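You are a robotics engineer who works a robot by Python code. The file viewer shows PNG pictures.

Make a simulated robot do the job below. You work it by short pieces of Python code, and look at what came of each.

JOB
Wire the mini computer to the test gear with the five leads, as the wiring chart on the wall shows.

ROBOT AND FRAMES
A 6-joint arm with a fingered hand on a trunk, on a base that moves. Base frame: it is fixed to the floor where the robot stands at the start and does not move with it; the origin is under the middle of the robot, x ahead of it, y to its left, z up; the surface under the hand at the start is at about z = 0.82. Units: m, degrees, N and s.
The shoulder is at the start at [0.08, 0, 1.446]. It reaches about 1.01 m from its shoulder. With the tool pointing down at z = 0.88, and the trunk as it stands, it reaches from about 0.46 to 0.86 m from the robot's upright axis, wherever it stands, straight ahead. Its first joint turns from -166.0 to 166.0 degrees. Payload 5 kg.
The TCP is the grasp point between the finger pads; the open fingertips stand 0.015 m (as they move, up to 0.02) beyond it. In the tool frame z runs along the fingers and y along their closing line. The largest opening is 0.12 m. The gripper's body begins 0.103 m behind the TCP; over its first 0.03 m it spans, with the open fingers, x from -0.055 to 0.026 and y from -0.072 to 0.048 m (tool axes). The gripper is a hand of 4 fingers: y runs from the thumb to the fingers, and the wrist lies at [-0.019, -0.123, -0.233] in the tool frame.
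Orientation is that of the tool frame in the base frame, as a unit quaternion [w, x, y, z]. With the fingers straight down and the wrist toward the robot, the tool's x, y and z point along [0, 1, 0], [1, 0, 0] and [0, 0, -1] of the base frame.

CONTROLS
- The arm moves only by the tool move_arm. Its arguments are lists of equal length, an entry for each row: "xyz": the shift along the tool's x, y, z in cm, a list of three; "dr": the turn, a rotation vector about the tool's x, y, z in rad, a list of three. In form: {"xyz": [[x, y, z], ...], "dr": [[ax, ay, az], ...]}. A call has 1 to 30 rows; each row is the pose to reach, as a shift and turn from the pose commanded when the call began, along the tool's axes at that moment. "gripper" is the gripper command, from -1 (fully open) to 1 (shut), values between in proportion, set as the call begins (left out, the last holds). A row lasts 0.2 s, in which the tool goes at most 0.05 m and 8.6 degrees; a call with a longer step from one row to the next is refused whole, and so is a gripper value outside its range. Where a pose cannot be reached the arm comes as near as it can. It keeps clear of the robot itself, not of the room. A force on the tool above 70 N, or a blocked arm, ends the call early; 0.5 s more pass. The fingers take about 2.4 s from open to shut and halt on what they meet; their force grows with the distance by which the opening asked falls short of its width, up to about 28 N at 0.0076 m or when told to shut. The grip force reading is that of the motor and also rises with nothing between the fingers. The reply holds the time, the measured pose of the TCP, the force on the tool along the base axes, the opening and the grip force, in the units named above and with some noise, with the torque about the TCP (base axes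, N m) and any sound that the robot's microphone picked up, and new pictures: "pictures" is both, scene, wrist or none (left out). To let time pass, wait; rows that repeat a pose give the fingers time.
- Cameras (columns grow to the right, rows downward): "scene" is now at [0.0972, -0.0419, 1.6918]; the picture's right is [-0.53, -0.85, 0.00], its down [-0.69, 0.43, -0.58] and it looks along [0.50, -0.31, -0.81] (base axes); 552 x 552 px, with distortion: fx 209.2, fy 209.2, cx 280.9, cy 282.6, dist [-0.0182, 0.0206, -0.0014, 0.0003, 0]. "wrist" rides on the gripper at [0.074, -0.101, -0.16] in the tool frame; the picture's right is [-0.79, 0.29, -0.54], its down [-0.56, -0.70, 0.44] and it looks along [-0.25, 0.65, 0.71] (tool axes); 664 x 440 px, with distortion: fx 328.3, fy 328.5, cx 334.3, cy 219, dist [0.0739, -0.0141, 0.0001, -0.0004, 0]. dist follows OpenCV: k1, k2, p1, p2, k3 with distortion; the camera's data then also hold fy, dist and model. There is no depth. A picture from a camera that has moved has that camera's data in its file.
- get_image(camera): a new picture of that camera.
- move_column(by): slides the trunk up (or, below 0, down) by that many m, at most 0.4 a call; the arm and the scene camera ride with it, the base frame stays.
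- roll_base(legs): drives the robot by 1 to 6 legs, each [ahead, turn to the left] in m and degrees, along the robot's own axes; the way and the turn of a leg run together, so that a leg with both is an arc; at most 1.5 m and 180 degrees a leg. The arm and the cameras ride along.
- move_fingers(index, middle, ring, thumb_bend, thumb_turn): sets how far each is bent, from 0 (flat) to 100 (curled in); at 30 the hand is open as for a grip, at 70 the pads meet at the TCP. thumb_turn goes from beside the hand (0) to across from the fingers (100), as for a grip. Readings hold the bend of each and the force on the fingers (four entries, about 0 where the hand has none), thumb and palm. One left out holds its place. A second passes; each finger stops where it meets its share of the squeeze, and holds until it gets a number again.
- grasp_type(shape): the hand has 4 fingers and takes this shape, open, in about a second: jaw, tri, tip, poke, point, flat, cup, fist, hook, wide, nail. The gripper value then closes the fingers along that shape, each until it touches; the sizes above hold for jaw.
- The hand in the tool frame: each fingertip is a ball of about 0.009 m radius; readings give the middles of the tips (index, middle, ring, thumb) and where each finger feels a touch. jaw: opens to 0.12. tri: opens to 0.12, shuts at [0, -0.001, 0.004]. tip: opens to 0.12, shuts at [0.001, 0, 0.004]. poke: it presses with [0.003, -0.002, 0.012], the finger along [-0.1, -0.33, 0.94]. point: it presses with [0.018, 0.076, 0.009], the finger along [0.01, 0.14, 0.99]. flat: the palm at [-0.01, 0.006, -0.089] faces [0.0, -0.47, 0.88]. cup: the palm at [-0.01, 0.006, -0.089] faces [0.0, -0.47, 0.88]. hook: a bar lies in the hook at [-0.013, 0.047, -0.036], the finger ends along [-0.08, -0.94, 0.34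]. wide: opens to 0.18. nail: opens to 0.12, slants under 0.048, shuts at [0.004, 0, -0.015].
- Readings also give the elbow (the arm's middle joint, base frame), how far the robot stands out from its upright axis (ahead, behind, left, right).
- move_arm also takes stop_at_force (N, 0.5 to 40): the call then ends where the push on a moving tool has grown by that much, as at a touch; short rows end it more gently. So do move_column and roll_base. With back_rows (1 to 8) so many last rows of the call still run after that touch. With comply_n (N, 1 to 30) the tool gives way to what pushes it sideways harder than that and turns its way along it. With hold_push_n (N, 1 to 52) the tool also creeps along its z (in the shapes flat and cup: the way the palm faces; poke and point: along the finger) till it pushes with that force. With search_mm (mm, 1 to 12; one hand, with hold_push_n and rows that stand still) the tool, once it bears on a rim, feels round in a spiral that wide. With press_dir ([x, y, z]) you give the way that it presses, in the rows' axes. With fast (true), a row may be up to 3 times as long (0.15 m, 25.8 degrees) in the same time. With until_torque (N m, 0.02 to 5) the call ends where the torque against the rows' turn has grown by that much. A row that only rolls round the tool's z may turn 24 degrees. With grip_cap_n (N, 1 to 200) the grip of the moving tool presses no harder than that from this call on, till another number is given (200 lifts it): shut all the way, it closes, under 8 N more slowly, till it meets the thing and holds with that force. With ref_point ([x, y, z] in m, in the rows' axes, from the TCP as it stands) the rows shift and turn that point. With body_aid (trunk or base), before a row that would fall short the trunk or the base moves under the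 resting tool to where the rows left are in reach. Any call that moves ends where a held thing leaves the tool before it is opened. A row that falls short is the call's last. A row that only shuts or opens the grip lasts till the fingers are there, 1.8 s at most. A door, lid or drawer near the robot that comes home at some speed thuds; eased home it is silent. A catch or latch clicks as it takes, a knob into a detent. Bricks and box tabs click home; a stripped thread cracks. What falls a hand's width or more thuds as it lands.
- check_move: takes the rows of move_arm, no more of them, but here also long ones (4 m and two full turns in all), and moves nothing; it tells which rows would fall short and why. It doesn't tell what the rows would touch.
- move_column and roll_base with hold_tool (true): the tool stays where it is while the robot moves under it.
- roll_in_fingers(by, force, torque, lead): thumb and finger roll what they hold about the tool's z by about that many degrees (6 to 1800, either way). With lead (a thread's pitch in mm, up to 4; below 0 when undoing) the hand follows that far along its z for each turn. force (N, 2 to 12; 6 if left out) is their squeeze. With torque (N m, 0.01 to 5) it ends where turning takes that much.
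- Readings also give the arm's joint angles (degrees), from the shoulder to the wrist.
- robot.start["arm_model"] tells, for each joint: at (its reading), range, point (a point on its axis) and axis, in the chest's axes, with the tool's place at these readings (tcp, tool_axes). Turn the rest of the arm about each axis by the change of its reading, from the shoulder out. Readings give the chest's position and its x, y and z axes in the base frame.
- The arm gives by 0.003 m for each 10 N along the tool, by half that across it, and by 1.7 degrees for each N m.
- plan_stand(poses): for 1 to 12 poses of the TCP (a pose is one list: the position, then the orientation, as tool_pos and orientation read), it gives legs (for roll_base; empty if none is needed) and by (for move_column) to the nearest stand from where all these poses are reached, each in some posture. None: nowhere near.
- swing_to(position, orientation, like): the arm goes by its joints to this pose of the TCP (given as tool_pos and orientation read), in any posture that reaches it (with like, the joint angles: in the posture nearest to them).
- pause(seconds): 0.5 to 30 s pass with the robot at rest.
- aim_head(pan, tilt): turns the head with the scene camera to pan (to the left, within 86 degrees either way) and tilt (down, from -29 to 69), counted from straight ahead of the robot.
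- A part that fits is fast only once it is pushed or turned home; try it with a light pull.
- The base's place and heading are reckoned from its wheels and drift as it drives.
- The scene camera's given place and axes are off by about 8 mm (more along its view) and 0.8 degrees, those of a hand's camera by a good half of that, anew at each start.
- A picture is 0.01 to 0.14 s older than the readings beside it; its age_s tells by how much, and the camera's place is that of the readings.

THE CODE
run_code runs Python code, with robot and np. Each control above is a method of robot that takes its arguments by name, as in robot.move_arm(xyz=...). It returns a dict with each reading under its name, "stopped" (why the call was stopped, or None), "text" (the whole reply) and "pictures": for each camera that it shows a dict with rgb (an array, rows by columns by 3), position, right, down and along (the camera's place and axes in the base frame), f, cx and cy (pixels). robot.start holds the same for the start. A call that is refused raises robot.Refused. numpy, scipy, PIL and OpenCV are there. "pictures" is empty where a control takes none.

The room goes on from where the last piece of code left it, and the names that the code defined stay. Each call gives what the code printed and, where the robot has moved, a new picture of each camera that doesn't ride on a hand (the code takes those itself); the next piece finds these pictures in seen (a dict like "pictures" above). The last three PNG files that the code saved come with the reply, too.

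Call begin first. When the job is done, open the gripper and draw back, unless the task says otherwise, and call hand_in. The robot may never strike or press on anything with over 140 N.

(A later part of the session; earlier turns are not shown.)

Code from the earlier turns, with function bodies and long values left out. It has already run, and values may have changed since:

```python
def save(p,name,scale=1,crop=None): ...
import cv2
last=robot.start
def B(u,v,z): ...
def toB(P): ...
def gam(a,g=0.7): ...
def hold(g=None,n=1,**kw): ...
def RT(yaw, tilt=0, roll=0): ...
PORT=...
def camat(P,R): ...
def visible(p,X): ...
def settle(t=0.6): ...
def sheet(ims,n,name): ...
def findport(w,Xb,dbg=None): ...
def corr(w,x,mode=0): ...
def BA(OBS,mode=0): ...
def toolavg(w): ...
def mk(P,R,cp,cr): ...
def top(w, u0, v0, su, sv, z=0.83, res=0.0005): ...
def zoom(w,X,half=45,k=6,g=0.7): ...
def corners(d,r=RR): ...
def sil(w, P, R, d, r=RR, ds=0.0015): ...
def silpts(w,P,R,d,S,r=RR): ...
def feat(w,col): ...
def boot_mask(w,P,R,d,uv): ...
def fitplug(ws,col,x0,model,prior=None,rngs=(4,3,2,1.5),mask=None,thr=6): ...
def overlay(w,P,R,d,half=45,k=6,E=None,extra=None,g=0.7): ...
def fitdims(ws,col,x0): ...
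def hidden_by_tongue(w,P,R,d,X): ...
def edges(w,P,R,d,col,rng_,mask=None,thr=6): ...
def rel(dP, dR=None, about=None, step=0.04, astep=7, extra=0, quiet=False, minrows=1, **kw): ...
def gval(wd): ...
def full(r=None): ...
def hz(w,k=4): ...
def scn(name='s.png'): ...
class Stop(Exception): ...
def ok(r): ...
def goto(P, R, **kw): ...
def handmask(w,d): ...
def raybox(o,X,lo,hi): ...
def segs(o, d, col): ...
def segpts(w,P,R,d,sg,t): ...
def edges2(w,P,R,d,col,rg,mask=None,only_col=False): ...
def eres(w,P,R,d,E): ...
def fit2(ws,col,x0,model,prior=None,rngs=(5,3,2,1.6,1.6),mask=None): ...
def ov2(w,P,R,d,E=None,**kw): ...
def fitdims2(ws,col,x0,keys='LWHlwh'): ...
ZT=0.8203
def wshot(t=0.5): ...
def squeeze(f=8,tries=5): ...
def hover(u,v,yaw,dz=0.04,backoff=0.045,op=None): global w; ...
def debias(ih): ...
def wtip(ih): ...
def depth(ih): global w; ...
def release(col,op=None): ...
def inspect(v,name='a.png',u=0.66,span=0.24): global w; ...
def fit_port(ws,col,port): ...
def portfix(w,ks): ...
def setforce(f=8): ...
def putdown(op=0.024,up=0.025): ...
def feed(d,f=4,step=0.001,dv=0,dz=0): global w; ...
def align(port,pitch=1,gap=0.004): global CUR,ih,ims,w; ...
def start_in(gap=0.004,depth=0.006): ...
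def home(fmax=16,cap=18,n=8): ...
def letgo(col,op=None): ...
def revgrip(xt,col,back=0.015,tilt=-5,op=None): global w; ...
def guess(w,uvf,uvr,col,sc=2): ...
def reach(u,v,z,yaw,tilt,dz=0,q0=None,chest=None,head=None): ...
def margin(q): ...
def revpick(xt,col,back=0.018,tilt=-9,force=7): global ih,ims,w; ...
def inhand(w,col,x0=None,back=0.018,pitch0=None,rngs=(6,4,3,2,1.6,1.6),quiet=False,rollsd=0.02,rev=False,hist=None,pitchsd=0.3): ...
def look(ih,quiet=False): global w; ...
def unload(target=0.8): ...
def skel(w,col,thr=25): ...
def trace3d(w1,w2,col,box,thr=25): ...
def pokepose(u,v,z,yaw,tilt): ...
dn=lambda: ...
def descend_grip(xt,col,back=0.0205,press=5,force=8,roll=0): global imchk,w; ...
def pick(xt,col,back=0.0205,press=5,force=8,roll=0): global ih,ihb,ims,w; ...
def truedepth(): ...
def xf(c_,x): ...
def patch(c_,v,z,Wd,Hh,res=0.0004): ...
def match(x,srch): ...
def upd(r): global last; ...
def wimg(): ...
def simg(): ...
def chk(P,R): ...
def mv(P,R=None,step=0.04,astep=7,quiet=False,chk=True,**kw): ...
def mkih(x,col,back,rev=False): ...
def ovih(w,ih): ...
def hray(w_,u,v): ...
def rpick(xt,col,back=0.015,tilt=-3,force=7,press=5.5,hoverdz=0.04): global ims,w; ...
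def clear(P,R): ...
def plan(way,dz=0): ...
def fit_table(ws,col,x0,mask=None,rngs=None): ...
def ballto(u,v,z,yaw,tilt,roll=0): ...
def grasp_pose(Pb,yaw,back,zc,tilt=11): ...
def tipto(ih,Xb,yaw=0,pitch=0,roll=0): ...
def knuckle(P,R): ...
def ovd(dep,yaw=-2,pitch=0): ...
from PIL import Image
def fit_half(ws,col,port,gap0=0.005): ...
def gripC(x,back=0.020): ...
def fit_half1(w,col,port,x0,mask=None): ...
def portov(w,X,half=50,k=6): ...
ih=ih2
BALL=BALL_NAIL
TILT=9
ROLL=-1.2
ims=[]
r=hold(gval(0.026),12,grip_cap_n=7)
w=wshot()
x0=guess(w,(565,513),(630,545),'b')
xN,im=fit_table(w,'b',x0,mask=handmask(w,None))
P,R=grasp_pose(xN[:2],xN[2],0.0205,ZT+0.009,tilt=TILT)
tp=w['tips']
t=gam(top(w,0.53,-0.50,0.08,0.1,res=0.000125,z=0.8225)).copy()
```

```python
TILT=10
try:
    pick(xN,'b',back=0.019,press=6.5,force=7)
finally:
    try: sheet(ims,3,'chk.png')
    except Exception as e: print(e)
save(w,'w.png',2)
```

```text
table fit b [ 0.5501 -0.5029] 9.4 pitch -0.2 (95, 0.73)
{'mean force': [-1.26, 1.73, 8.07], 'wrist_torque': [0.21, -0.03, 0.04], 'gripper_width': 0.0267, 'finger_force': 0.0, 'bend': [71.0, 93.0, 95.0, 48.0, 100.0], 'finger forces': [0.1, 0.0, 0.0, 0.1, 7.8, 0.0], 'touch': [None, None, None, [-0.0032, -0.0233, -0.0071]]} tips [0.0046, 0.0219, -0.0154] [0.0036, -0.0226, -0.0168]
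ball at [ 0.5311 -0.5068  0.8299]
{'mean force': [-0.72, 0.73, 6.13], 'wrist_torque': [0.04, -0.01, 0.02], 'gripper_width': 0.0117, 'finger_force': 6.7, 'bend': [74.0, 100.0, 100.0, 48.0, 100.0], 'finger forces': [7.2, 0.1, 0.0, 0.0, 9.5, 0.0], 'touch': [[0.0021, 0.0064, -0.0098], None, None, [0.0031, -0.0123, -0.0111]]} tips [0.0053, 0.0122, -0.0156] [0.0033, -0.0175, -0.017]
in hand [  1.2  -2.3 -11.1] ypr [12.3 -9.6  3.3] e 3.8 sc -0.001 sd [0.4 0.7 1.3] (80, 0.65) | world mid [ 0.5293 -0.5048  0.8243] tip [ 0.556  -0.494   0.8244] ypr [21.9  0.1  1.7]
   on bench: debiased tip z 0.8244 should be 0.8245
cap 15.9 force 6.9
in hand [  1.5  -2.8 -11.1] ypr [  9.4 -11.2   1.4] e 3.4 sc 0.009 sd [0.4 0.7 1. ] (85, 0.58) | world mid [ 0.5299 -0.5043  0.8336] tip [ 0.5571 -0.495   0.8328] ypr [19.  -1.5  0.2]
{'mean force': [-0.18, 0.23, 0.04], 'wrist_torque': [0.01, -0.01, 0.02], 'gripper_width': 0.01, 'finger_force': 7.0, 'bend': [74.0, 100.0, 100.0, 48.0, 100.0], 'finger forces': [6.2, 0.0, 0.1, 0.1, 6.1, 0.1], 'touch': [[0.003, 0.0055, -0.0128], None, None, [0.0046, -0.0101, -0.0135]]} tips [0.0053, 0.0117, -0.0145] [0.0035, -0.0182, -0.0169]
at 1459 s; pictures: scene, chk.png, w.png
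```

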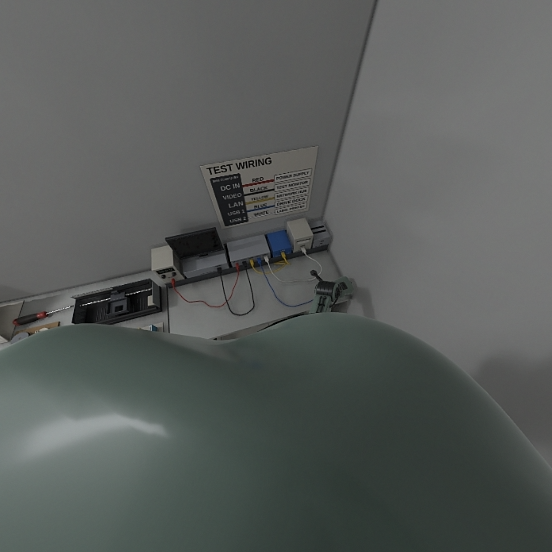

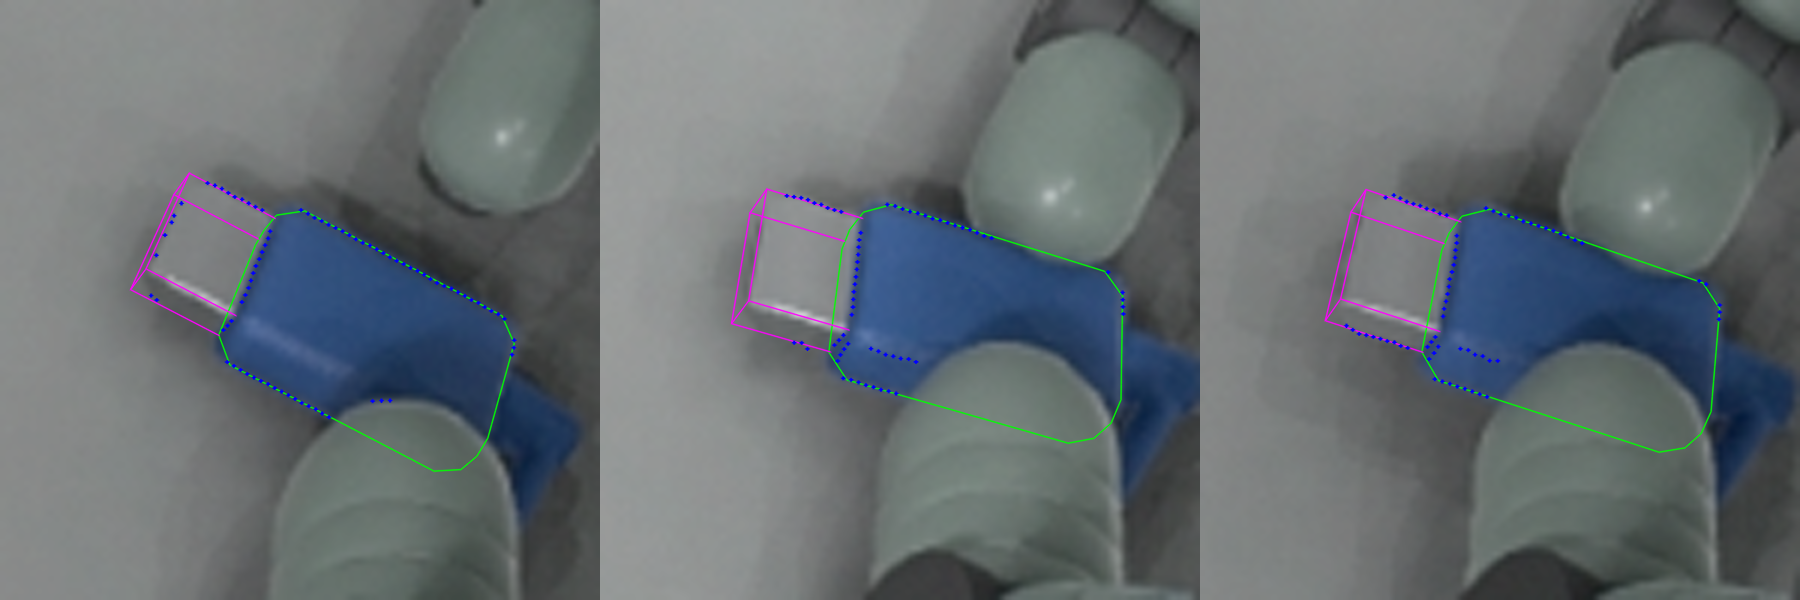

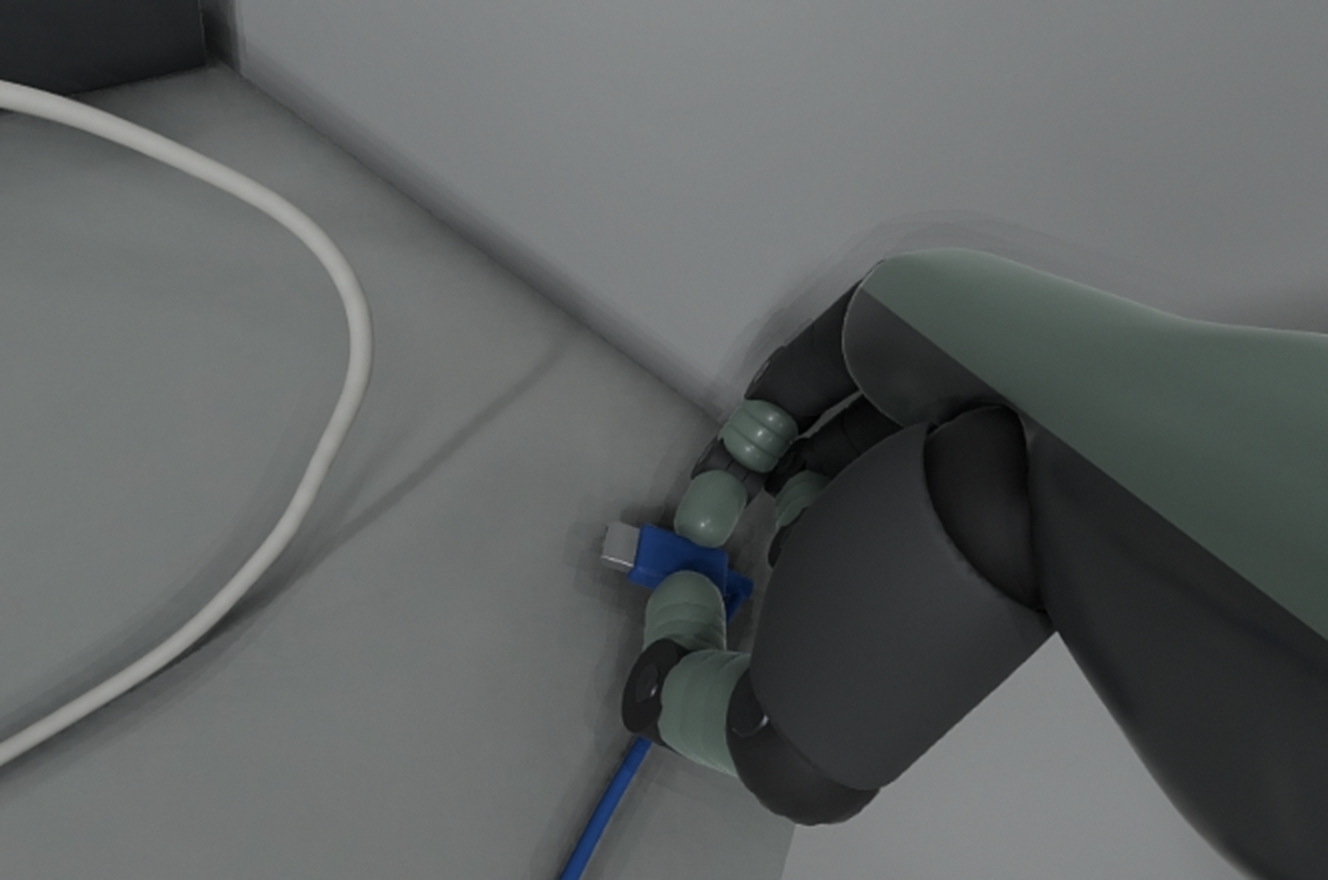

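```python
way=[(0.54,-0.50,0.842,-10,10,ROLL),(0.56,-0.495,0.842,-42,10,ROLL),(0.56,-0.495,0.83,-42,10,ROLL)]
plan(way)
for a in way[:2]:
    r=mv(*ballto(*a),step=0.006,astep=4,quiet=True,stop_at_force=4);print(r['stopped'])
    if r['stopped']: break
ih=look(ih);full();save(w,'w.png',2)
```

```text
(0.54, -0.5, 0.842, -10, 10, -1.2) [-15.   5.   0.  84. -35. -68.  79.] 0.0 (19, 'wall/0')
(0.56, -0.495, 0.842, -42, 10, -1.2) [-21.  18.   0.  66. -39. -88. 113.] 0.0 (39, 'wall/0')
(0.56, -0.495, 0.83, -42, 10, -1.2) [-21.  18.   0.  64. -39. -87. 115.] 0.0 (39, 'wall/0')
None
None
in hand [ 0.7 -2.7 -9.4] ypr [  8.  -12.6   0.8] e 3.0 sc -0.004 sd [0.4 0.7 1.1] (89, 0.64) | world mid [ 0.5611 -0.492   0.834 ] tip [ 0.585  -0.5079  0.8325] ypr [-33.6  -3.    0.2]
{'mean force': [0.43, 0.05, 0.17], 'wrist_torque': [-0.01, 0.0, 0.02], 'gripper_width': 0.0088, 'finger_force': 7.4, 'bend': [74.0, 100.0, 100.0, 48.0, 100.0], 'finger forces': [7.2, 0.0, 0.0, 0.0, 7.2, 0.0], 'touch': [[0.0018, 0.0058, -0.0127], None, None, [0.0052, -0.0111, -0.015]]} tips [0.0047, 0.0122, -0.0141] [0.0033, -0.0179, -0.0168]
at 1463 s; pictures: scene, w.png
```

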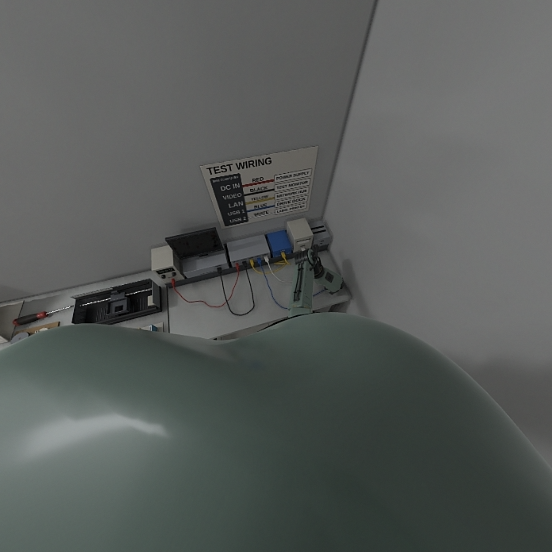

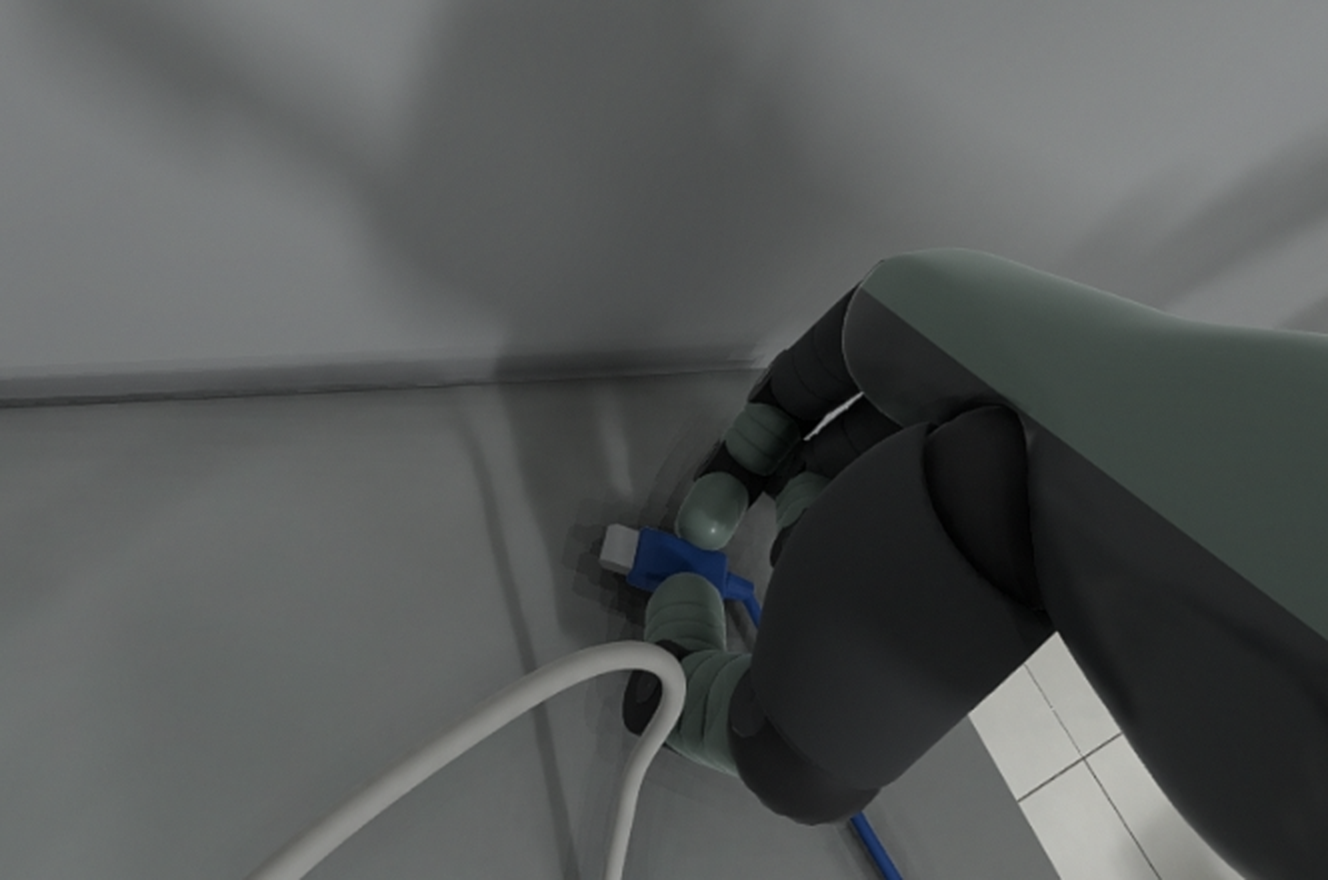

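```python
r=rel([0,0,-0.006],step=0.002,stop_at_force=2,quiet=True);print(r['stopped'])
if not r['stopped']:
    r=rel([0,0,-0.006],step=0.001,stop_at_force=1.5,quiet=True);print(r['stopped'])
w=wshot();full();print(toB(w['P']+w['R']@BALL))
hold(1.0,2,grip_cap_n=5)
r=hold(gval(0.026),6);print(r['stopped'])
r=rel([0,0,0.018],step=0.004,quiet=True);print(r['stopped']);w=wshot();full()
Pw=toB(ih['w']['P']+ih['w']['R']@ih['P'])
xN,im=fit_table(w,'b',[Pw[0],Pw[1],-33.6],mask=handmask(w,None));print(xN)
sheet([im],1,'chk.png');save(w,'w.png',2)
```

```text
None
stopped in row 6: the force on the tool changed by as much as was asked; the commanded pose now lies on the row's line, as far along as the tool got
{'mean force': [0.17, -0.03, 0.58], 'wrist_torque': [0.04, -0.01, -0.02], 'gripper_width': 0.0087, 'finger_force': 7.3, 'bend': [74.0, 100.0, 100.0, 48.0, 100.0], 'finger forces': [6.7, 0.2, 0.0, 0.0, 7.3, 0.1], 'touch': [[0.0018, 0.0057, -0.0109], None, None, [0.0037, -0.0107, -0.0129]]} tips [0.0047, 0.0122, -0.0141] [0.0033, -0.0179, -0.0168]
[ 0.5602 -0.4948  0.8304]
None
None
{'mean force': [0.32, 0.27, -0.11], 'wrist_torque': [0.06, 0.02, -0.02], 'gripper_width': 0.0272, 'finger_force': 0.1, 'bend': [72.0, 93.0, 95.0, 48.0, 100.0], 'finger forces': [0.1, 0.1, 0.0, 0.0, 0.1, 0.0]} tips [0.0041, 0.0219, -0.0153] [0.0034, -0.0239, -0.0161]
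table fit b [ 0.5769 -0.5021] -32.7 pitch 0.0 (90, 0.55)
[  0.5769  -0.5021 -32.7174]
at 1471 s; pictures: scene, chk.png, w.png
```

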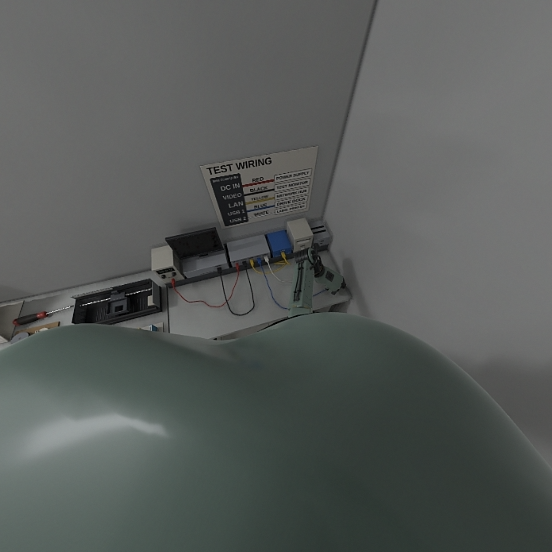

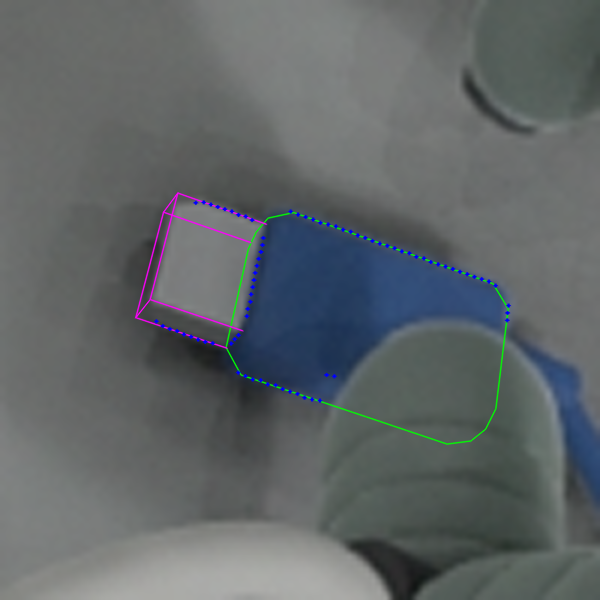

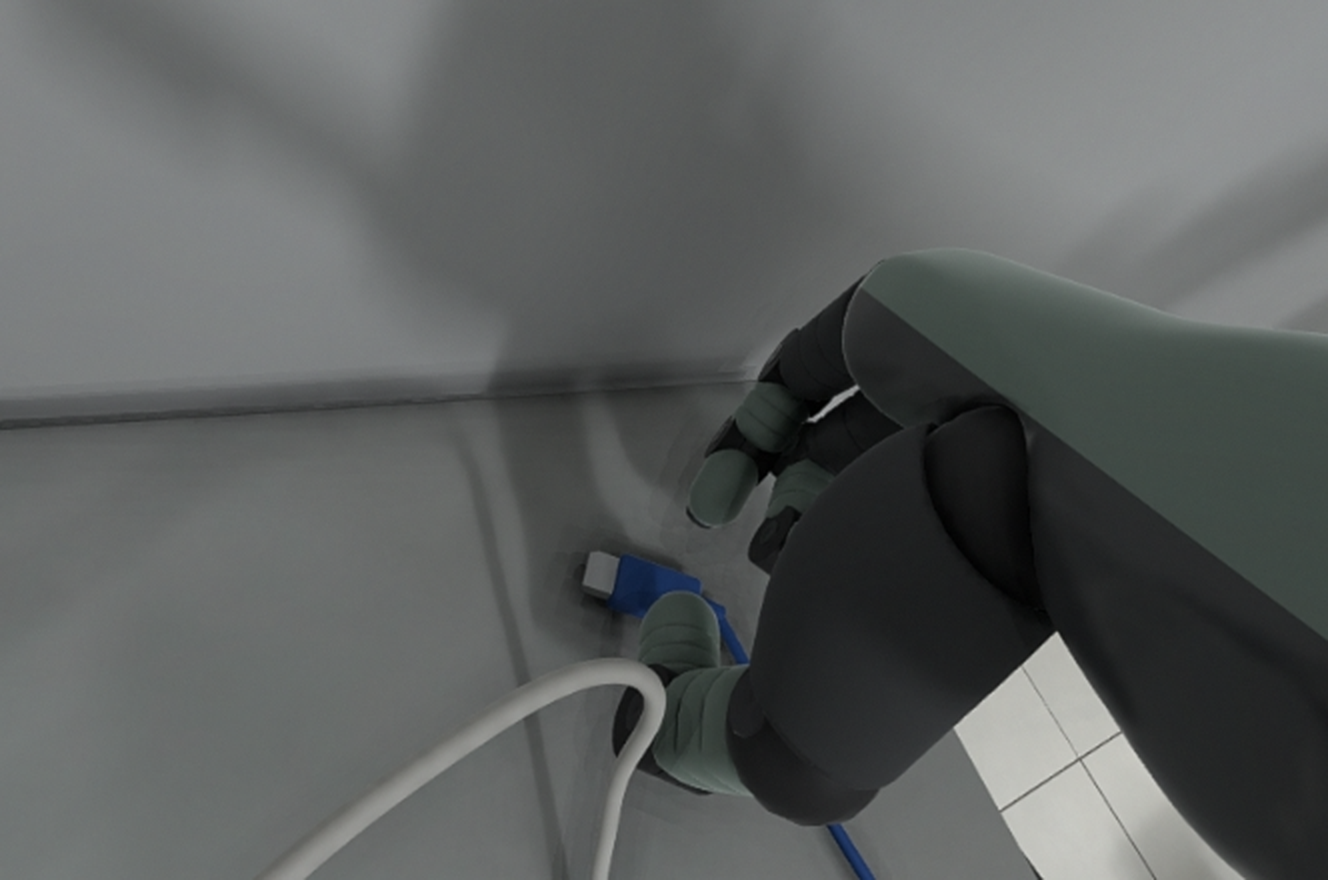

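```python
TILT=9
try:
    pick(xN,'b',back=0.0212,press=6.5,force=7)
finally:
    try: sheet(ims,3,'chk.png')
    except Exception as e: print(e)
save(w,'w.png',2)
```

```text
table fit b [ 0.5764 -0.5025] -33.0 pitch -0.1 (93, 0.96)
{'mean force': [0.37, 0.85, 7.62], 'wrist_torque': [0.14, -0.12, -0.03], 'gripper_width': 0.0261, 'finger_force': 0.1, 'bend': [72.0, 93.0, 95.0, 48.0, 100.0], 'finger forces': [0.0, 0.0, 0.0, 0.1, 7.2, 0.1], 'touch': [None, None, None, [-0.0026, -0.022, -0.0071]]} tips [0.0041, 0.0219, -0.0153] [0.0022, -0.0223, -0.0168]
ball at [ 0.5591 -0.4899  0.8287]
{'mean force': [1.04, 0.4, 5.34], 'wrist_torque': [0.02, -0.02, -0.04], 'gripper_width': 0.0116, 'finger_force': 7.5, 'bend': [74.0, 100.0, 100.0, 48.0, 100.0], 'finger forces': [7.7, 0.0, 0.1, 0.1, 10.2, 0.0], 'touch': [[0.0035, 0.007, -0.0116], None, None, [0.0006, -0.0118, -0.0128]]} tips [0.0048, 0.0132, -0.0153] [0.0029, -0.0179, -0.0184]
in hand [  5.1  -2.2 -13.9] ypr [ 1.1 -8.8  1.6] e 3.5 sc 0.372 sd [1.1 1.7 1.2] (63, 2.22) | world mid [ 0.5618 -0.4891  0.8268] tip [ 0.5881 -0.5056  0.8271] ypr [-32.    0.6   0.5]
   on bench: debiased tip z 0.8271 should be 0.8245
cap 15.9 force 7.6
in hand [ 3.9 -2.7 -9.4] ypr [ -0.6 -10.5   1.1] e 2.3 sc -0.003 sd [0.5 0.8 1.1] (90, 0.65) | world mid [ 0.5613 -0.4896  0.8325] tip [ 0.5872 -0.5067  0.8319] ypr [-33.6  -1.2  -0.1]
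{'mean force': [0.06, 0.01, -0.45], 'wrist_torque': [0.0, 0.01, 0.0], 'gripper_width': 0.0094, 'finger_force': 7.5, 'bend': [74.0, 100.0, 100.0, 48.0, 100.0], 'finger forces': [6.5, 0.1, 0.0, 0.0, 6.2, 0.0], 'touch': [[0.0038, 0.0057, -0.0125], None, None, [0.003, -0.0101, -0.0137]]} tips [0.0046, 0.012, -0.0134] [0.0034, -0.0176, -0.017]
at 1484 s; pictures: scene, chk.png, w.png
```

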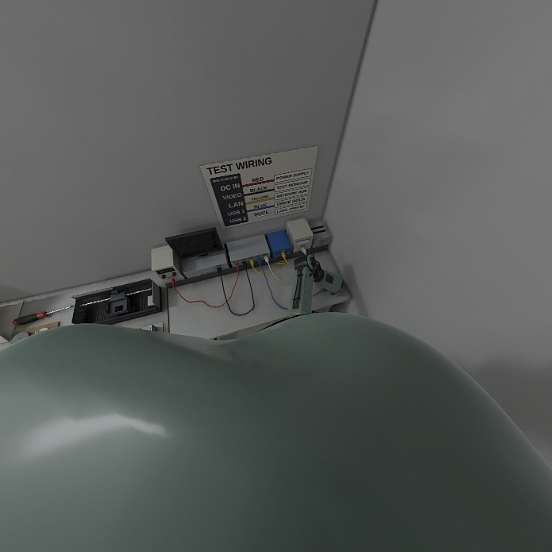

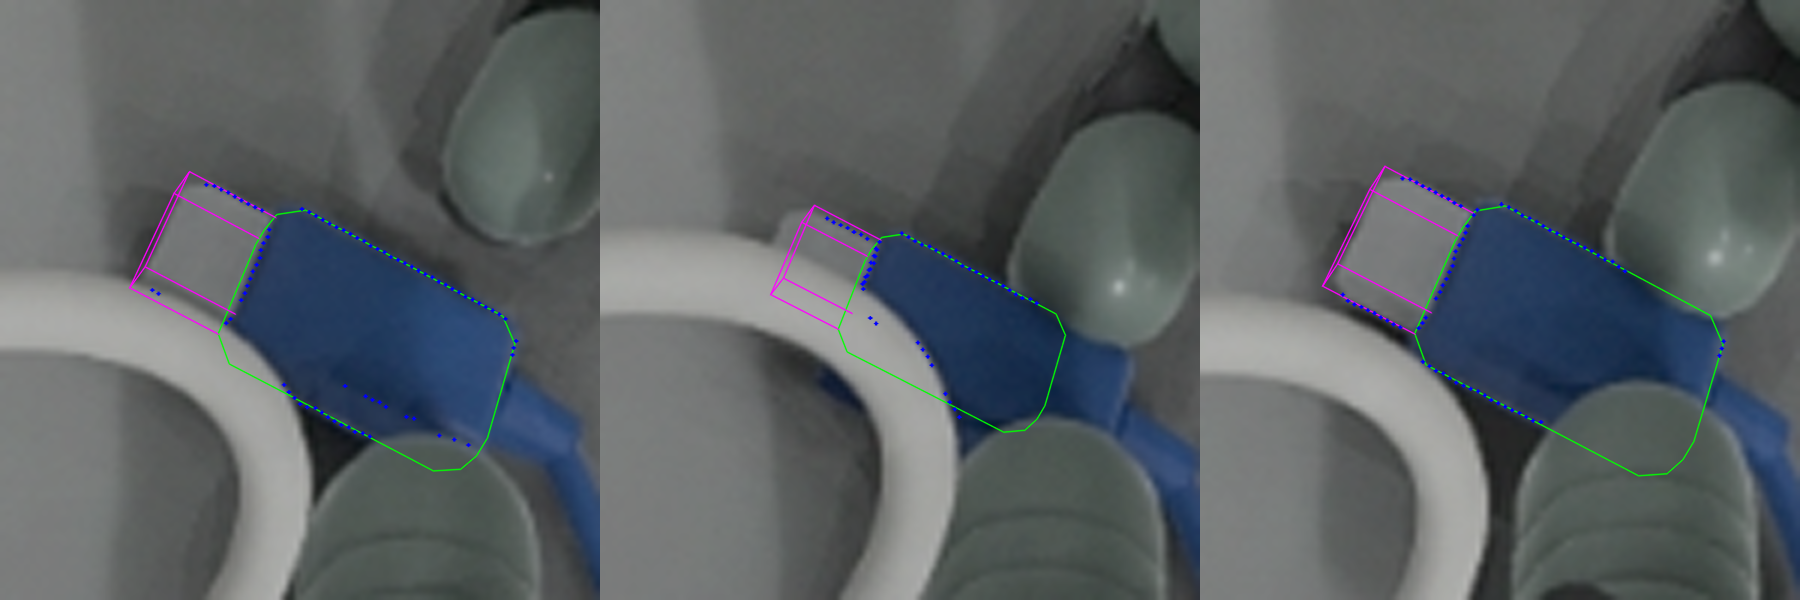

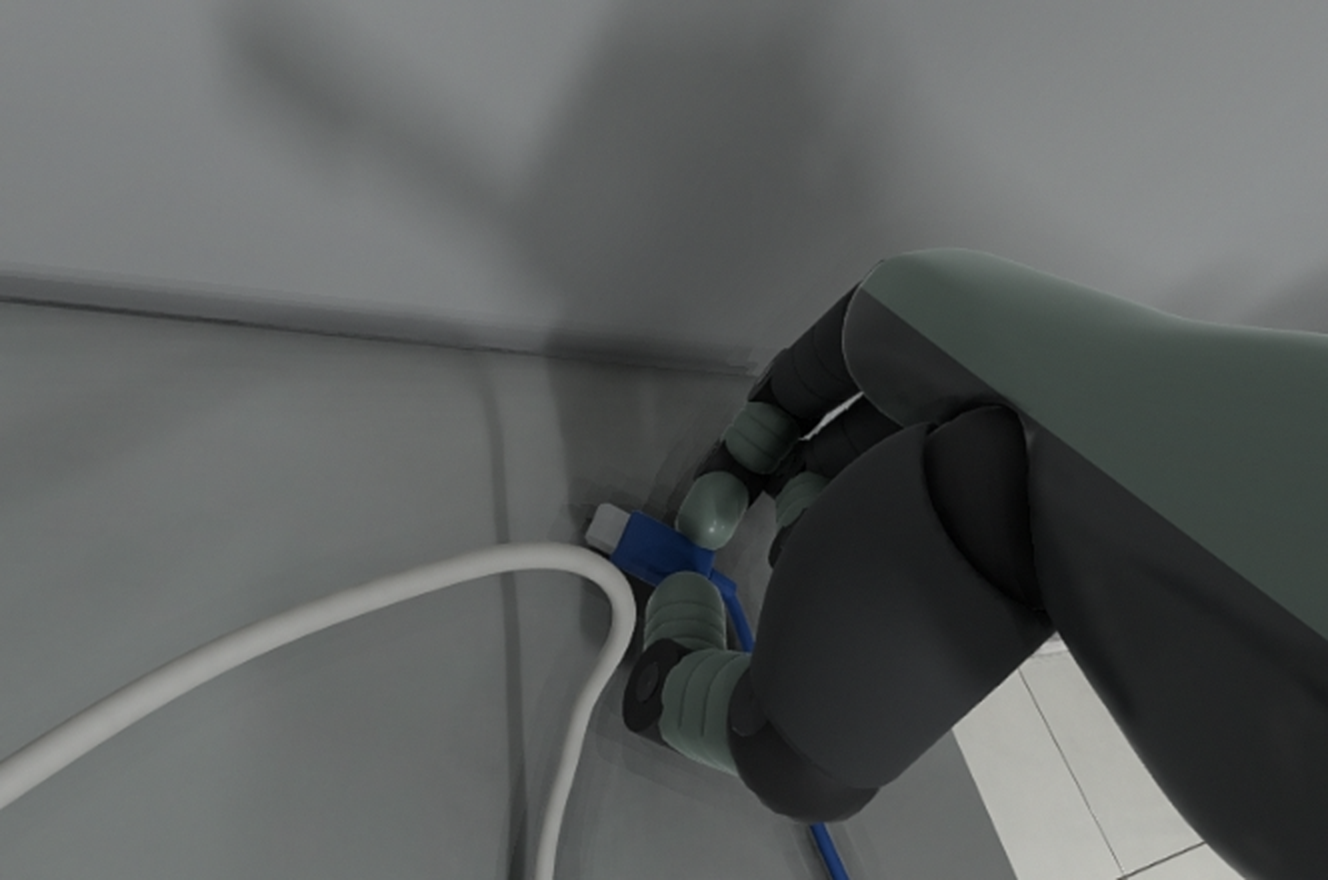

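```python
way=[(0.552,-0.492,0.86,-22,9,ROLL),(0.555,-0.495,0.90,-10,9,ROLL),(0.58,-0.50,0.93,-6,9,ROLL),(0.66,-0.505,0.93,-6,9,ROLL),(0.70,-0.51,0.915,-6,9,ROLL)]
plan(way)
for a in way[:3]:
    r=mv(*ballto(*a),step=0.008,astep=3,quiet=True,stop_at_force=4);print(r['stopped'])
    if r['stopped']: break
ih=look(ih);full();save(w,'w.png',2);sheet([ih['im']],1,'chk.png');s=scn()
```

```text
(0.552, -0.492, 0.86, -22, 9, -1.2) [-19.   9.   0.  81. -38. -80.  91.] 0.0 (31, 'wall/0')
(0.555, -0.495, 0.9, -10, 9, -1.2) [-17.   6.   0.  92. -34. -78.  75.] 0.0 (24, 'wall/0')
(0.58, -0.5, 0.93, -6, 9, -1.2) [-17.   9.   0.  94. -32. -80.  69.] 0.0 (18, 'wall/0')
(0.66, -0.505, 0.93, -6, 9, -1.2) [-21.  20.   0.  79. -34. -78.  75.] 0.0 (13, 'wall/0')
(0.7, -0.51, 0.915, -6, 9, -1.2) [-22.  26.   0.  66. -35. -74.  79.] 0.0 (8, 'wall/0')
None
None
None
in hand [ 3.4 -2.3 -8.8] ypr [  0.9 -10.6   1.9] e 2.6 sc 0.004 sd [0.4 0.7 1.1] (92, 0.55) | world mid [ 0.5816 -0.4986  0.923 ] tip [ 0.6125 -0.5014  0.9222] ypr [-5.2 -1.6  0.7]
{'mean force': [-0.61, 0.13, -0.13], 'wrist_torque': [-0.04, 0.01, -0.01], 'gripper_width': 0.0087, 'finger_force': 6.5, 'bend': [74.0, 100.0, 100.0, 48.0, 100.0], 'finger forces': [6.7, 0.0, 0.0, 0.0, 6.7, 0.0], 'touch': [[0.0031, 0.0062, -0.0114], None, None, [0.0013, -0.0095, -0.0142]]} tips [0.005, 0.0138, -0.0144] [0.0034, -0.0171, -0.017]
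at 1490 s; pictures: scene, w.png, chk.png, s.png
```

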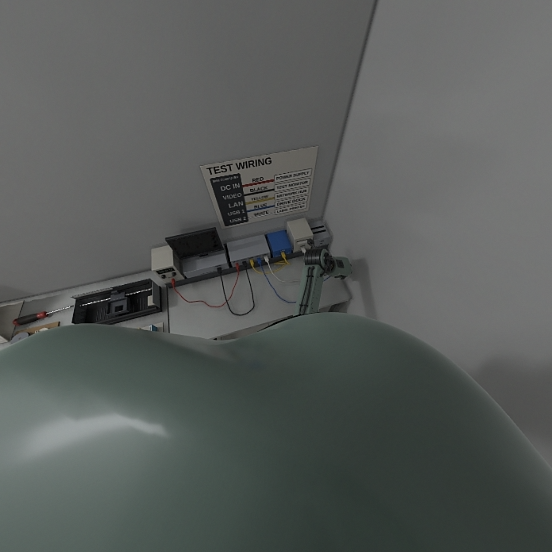

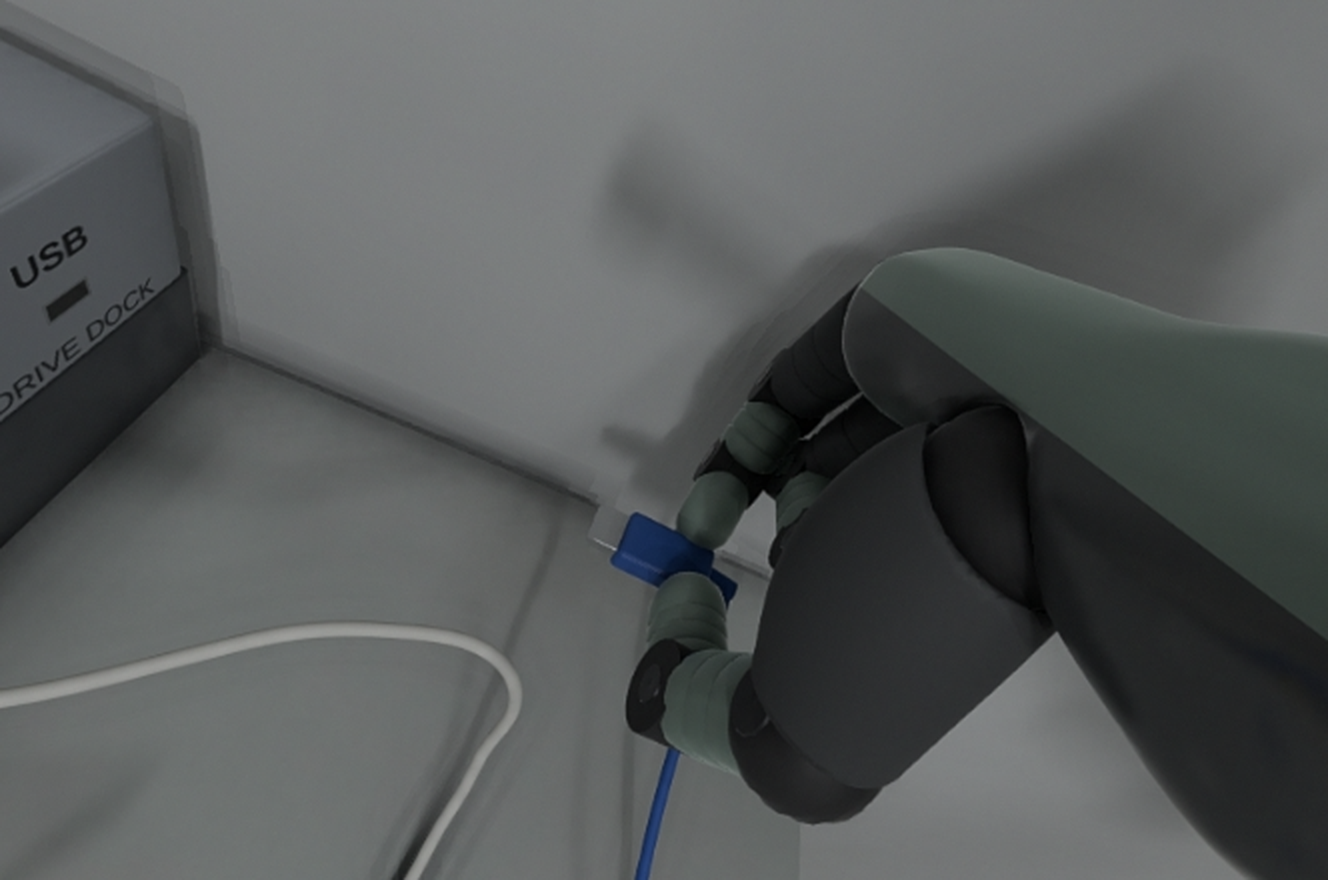

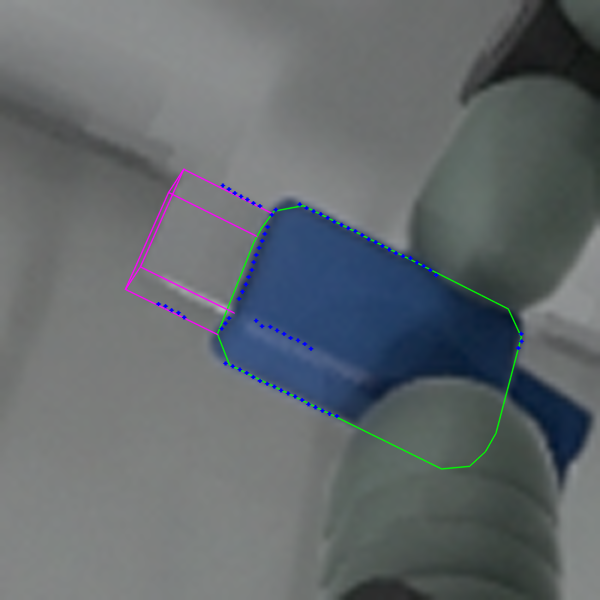

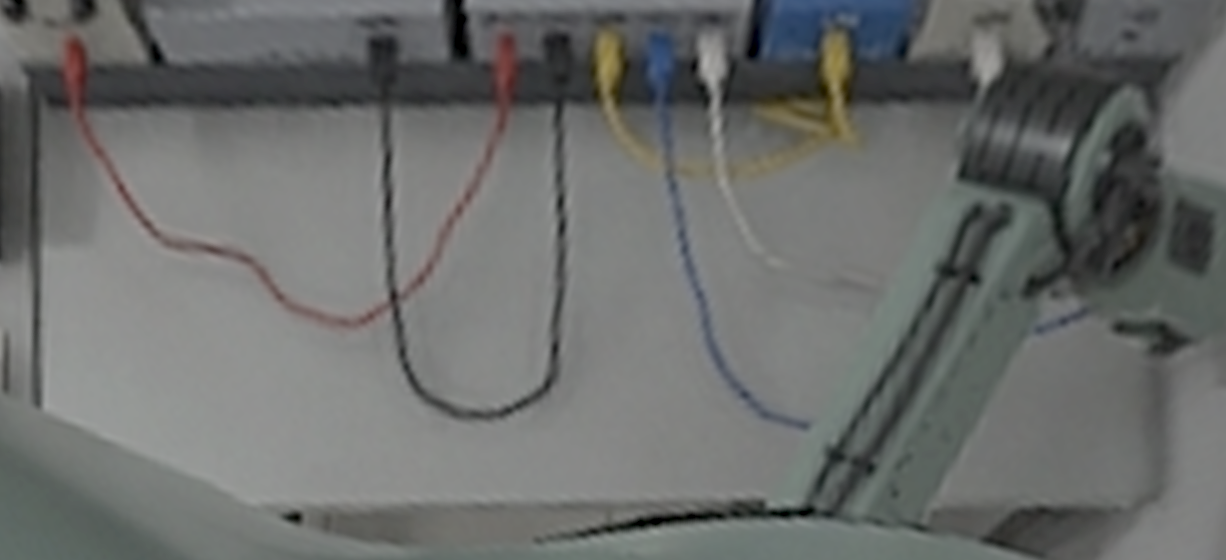

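```python
TF=np.array([[0.0059,0.0114,-0.0141],[-0.0109,-0.0024,-0.0691],[-0.0331,-0.0052,-0.0775],[0.0031,-0.0179,-0.0174]])
def lookF(ih):
    global w
    w=wshot();a=inhand(w,'b',ih['x'],back=ih['back'],hist=ih.get('hist'))
    b=inhand(dict(w,tips=TF),'b',ih['x'],back=ih['back']);b['hist']=a['hist'];b['alt']=a
    return b
CUR='dock';X=PORT[CUR]
print(portfix(w,['dock']))
r=mv(*ballto(0.62,-0.503,0.93,-6,9,ROLL),step=0.008,astep=3,quiet=True,stop_at_force=3);print(r['stopped'])
ih=lookF(ih);full();print(portfix(w,['dock']));ims=[ih['im']]
r=mv(*ballto(0.66,-0.505,0.925,-6,9,ROLL),step=0.008,astep=3,quiet=True,stop_at_force=3);print(r['stopped'])
ih=lookF(ih);full();print(portfix(w,['dock']));ims.append(ih['im'])
save(w,'w.png',2);sheet(ims,2,'chk.png');s=scn()
```

```text
{'dock': array([1.5, 2.6])}
None
in hand [ 3.2 -2.1 -8.4] ypr [  0.9 -10.5   1.8] e 2.7 sc 0.003 sd [0.4 0.7 1.1] (85, 0.57) | world mid [ 0.6193 -0.5006  0.9241] tip [ 0.6501 -0.5034  0.9232] ypr [-5.1 -1.6  0.5]
in hand [  3.8  -3.2 -10.3] ypr [  1.  -10.9   1.7] e 5.4 sc 0.015 sd [0.4 0.7 1.1] (81, 0.53) | world mid [ 0.6197 -0.4995  0.926 ] tip [ 0.6506 -0.5022  0.925 ] ypr [-5.1 -1.9  0.4]
{'mean force': [-0.14, -0.39, 0.46], 'wrist_torque': [0.02, 0.02, 0.01], 'gripper_width': 0.0087, 'finger_force': 7.3, 'bend': [74.0, 100.0, 100.0, 48.0, 100.0], 'finger forces': [6.8, 0.0, 0.1, 0.1, 6.7, 0.0], 'touch': [[0.0028, 0.0057, -0.0113], None, None, [0.0022, -0.0102, -0.0139]]} tips [0.005, 0.0138, -0.0144] [0.0034, -0.0171, -0.017]
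{'dock': array([2.8, 3.3])}
None
in hand [ 3.2 -2.  -8.4] ypr [  1.1 -10.1   2.4] e 2.8 sc 0.002 sd [0.4 0.7 1.3] (93, 0.57) | world mid [ 0.6606 -0.5025  0.9197] tip [ 0.6914 -0.5052  0.9192] ypr [-5.1 -1.1  1.6]
in hand [  3.9  -3.3 -10.3] ypr [  1.1 -10.2   2.3] e 5.4 sc 0.015 sd [0.4 0.8 1.3] (91, 0.61) | world mid [ 0.661  -0.5013  0.9218] tip [ 0.6919 -0.504   0.9211] ypr [-5.  -1.2  1.5]
{'mean force': [0.04, -0.07, -0.49], 'wrist_torque': [-0.01, -0.01, 0.02], 'gripper_width': 0.0087, 'finger_force': 7.5, 'bend': [74.0, 100.0, 100.0, 48.0, 100.0], 'finger forces': [6.8, 0.0, 0.0, 0.0, 6.7, 0.0], 'touch': [[0.0033, 0.0057, -0.0117], None, None, [0.0022, -0.0107, -0.0137]]} tips [0.005, 0.0138, -0.0144] [0.0034, -0.0171, -0.017]
{'dock': array([1.3, 3.2])}
at 1495 s; pictures: scene, w.png, chk.png, s.png
```

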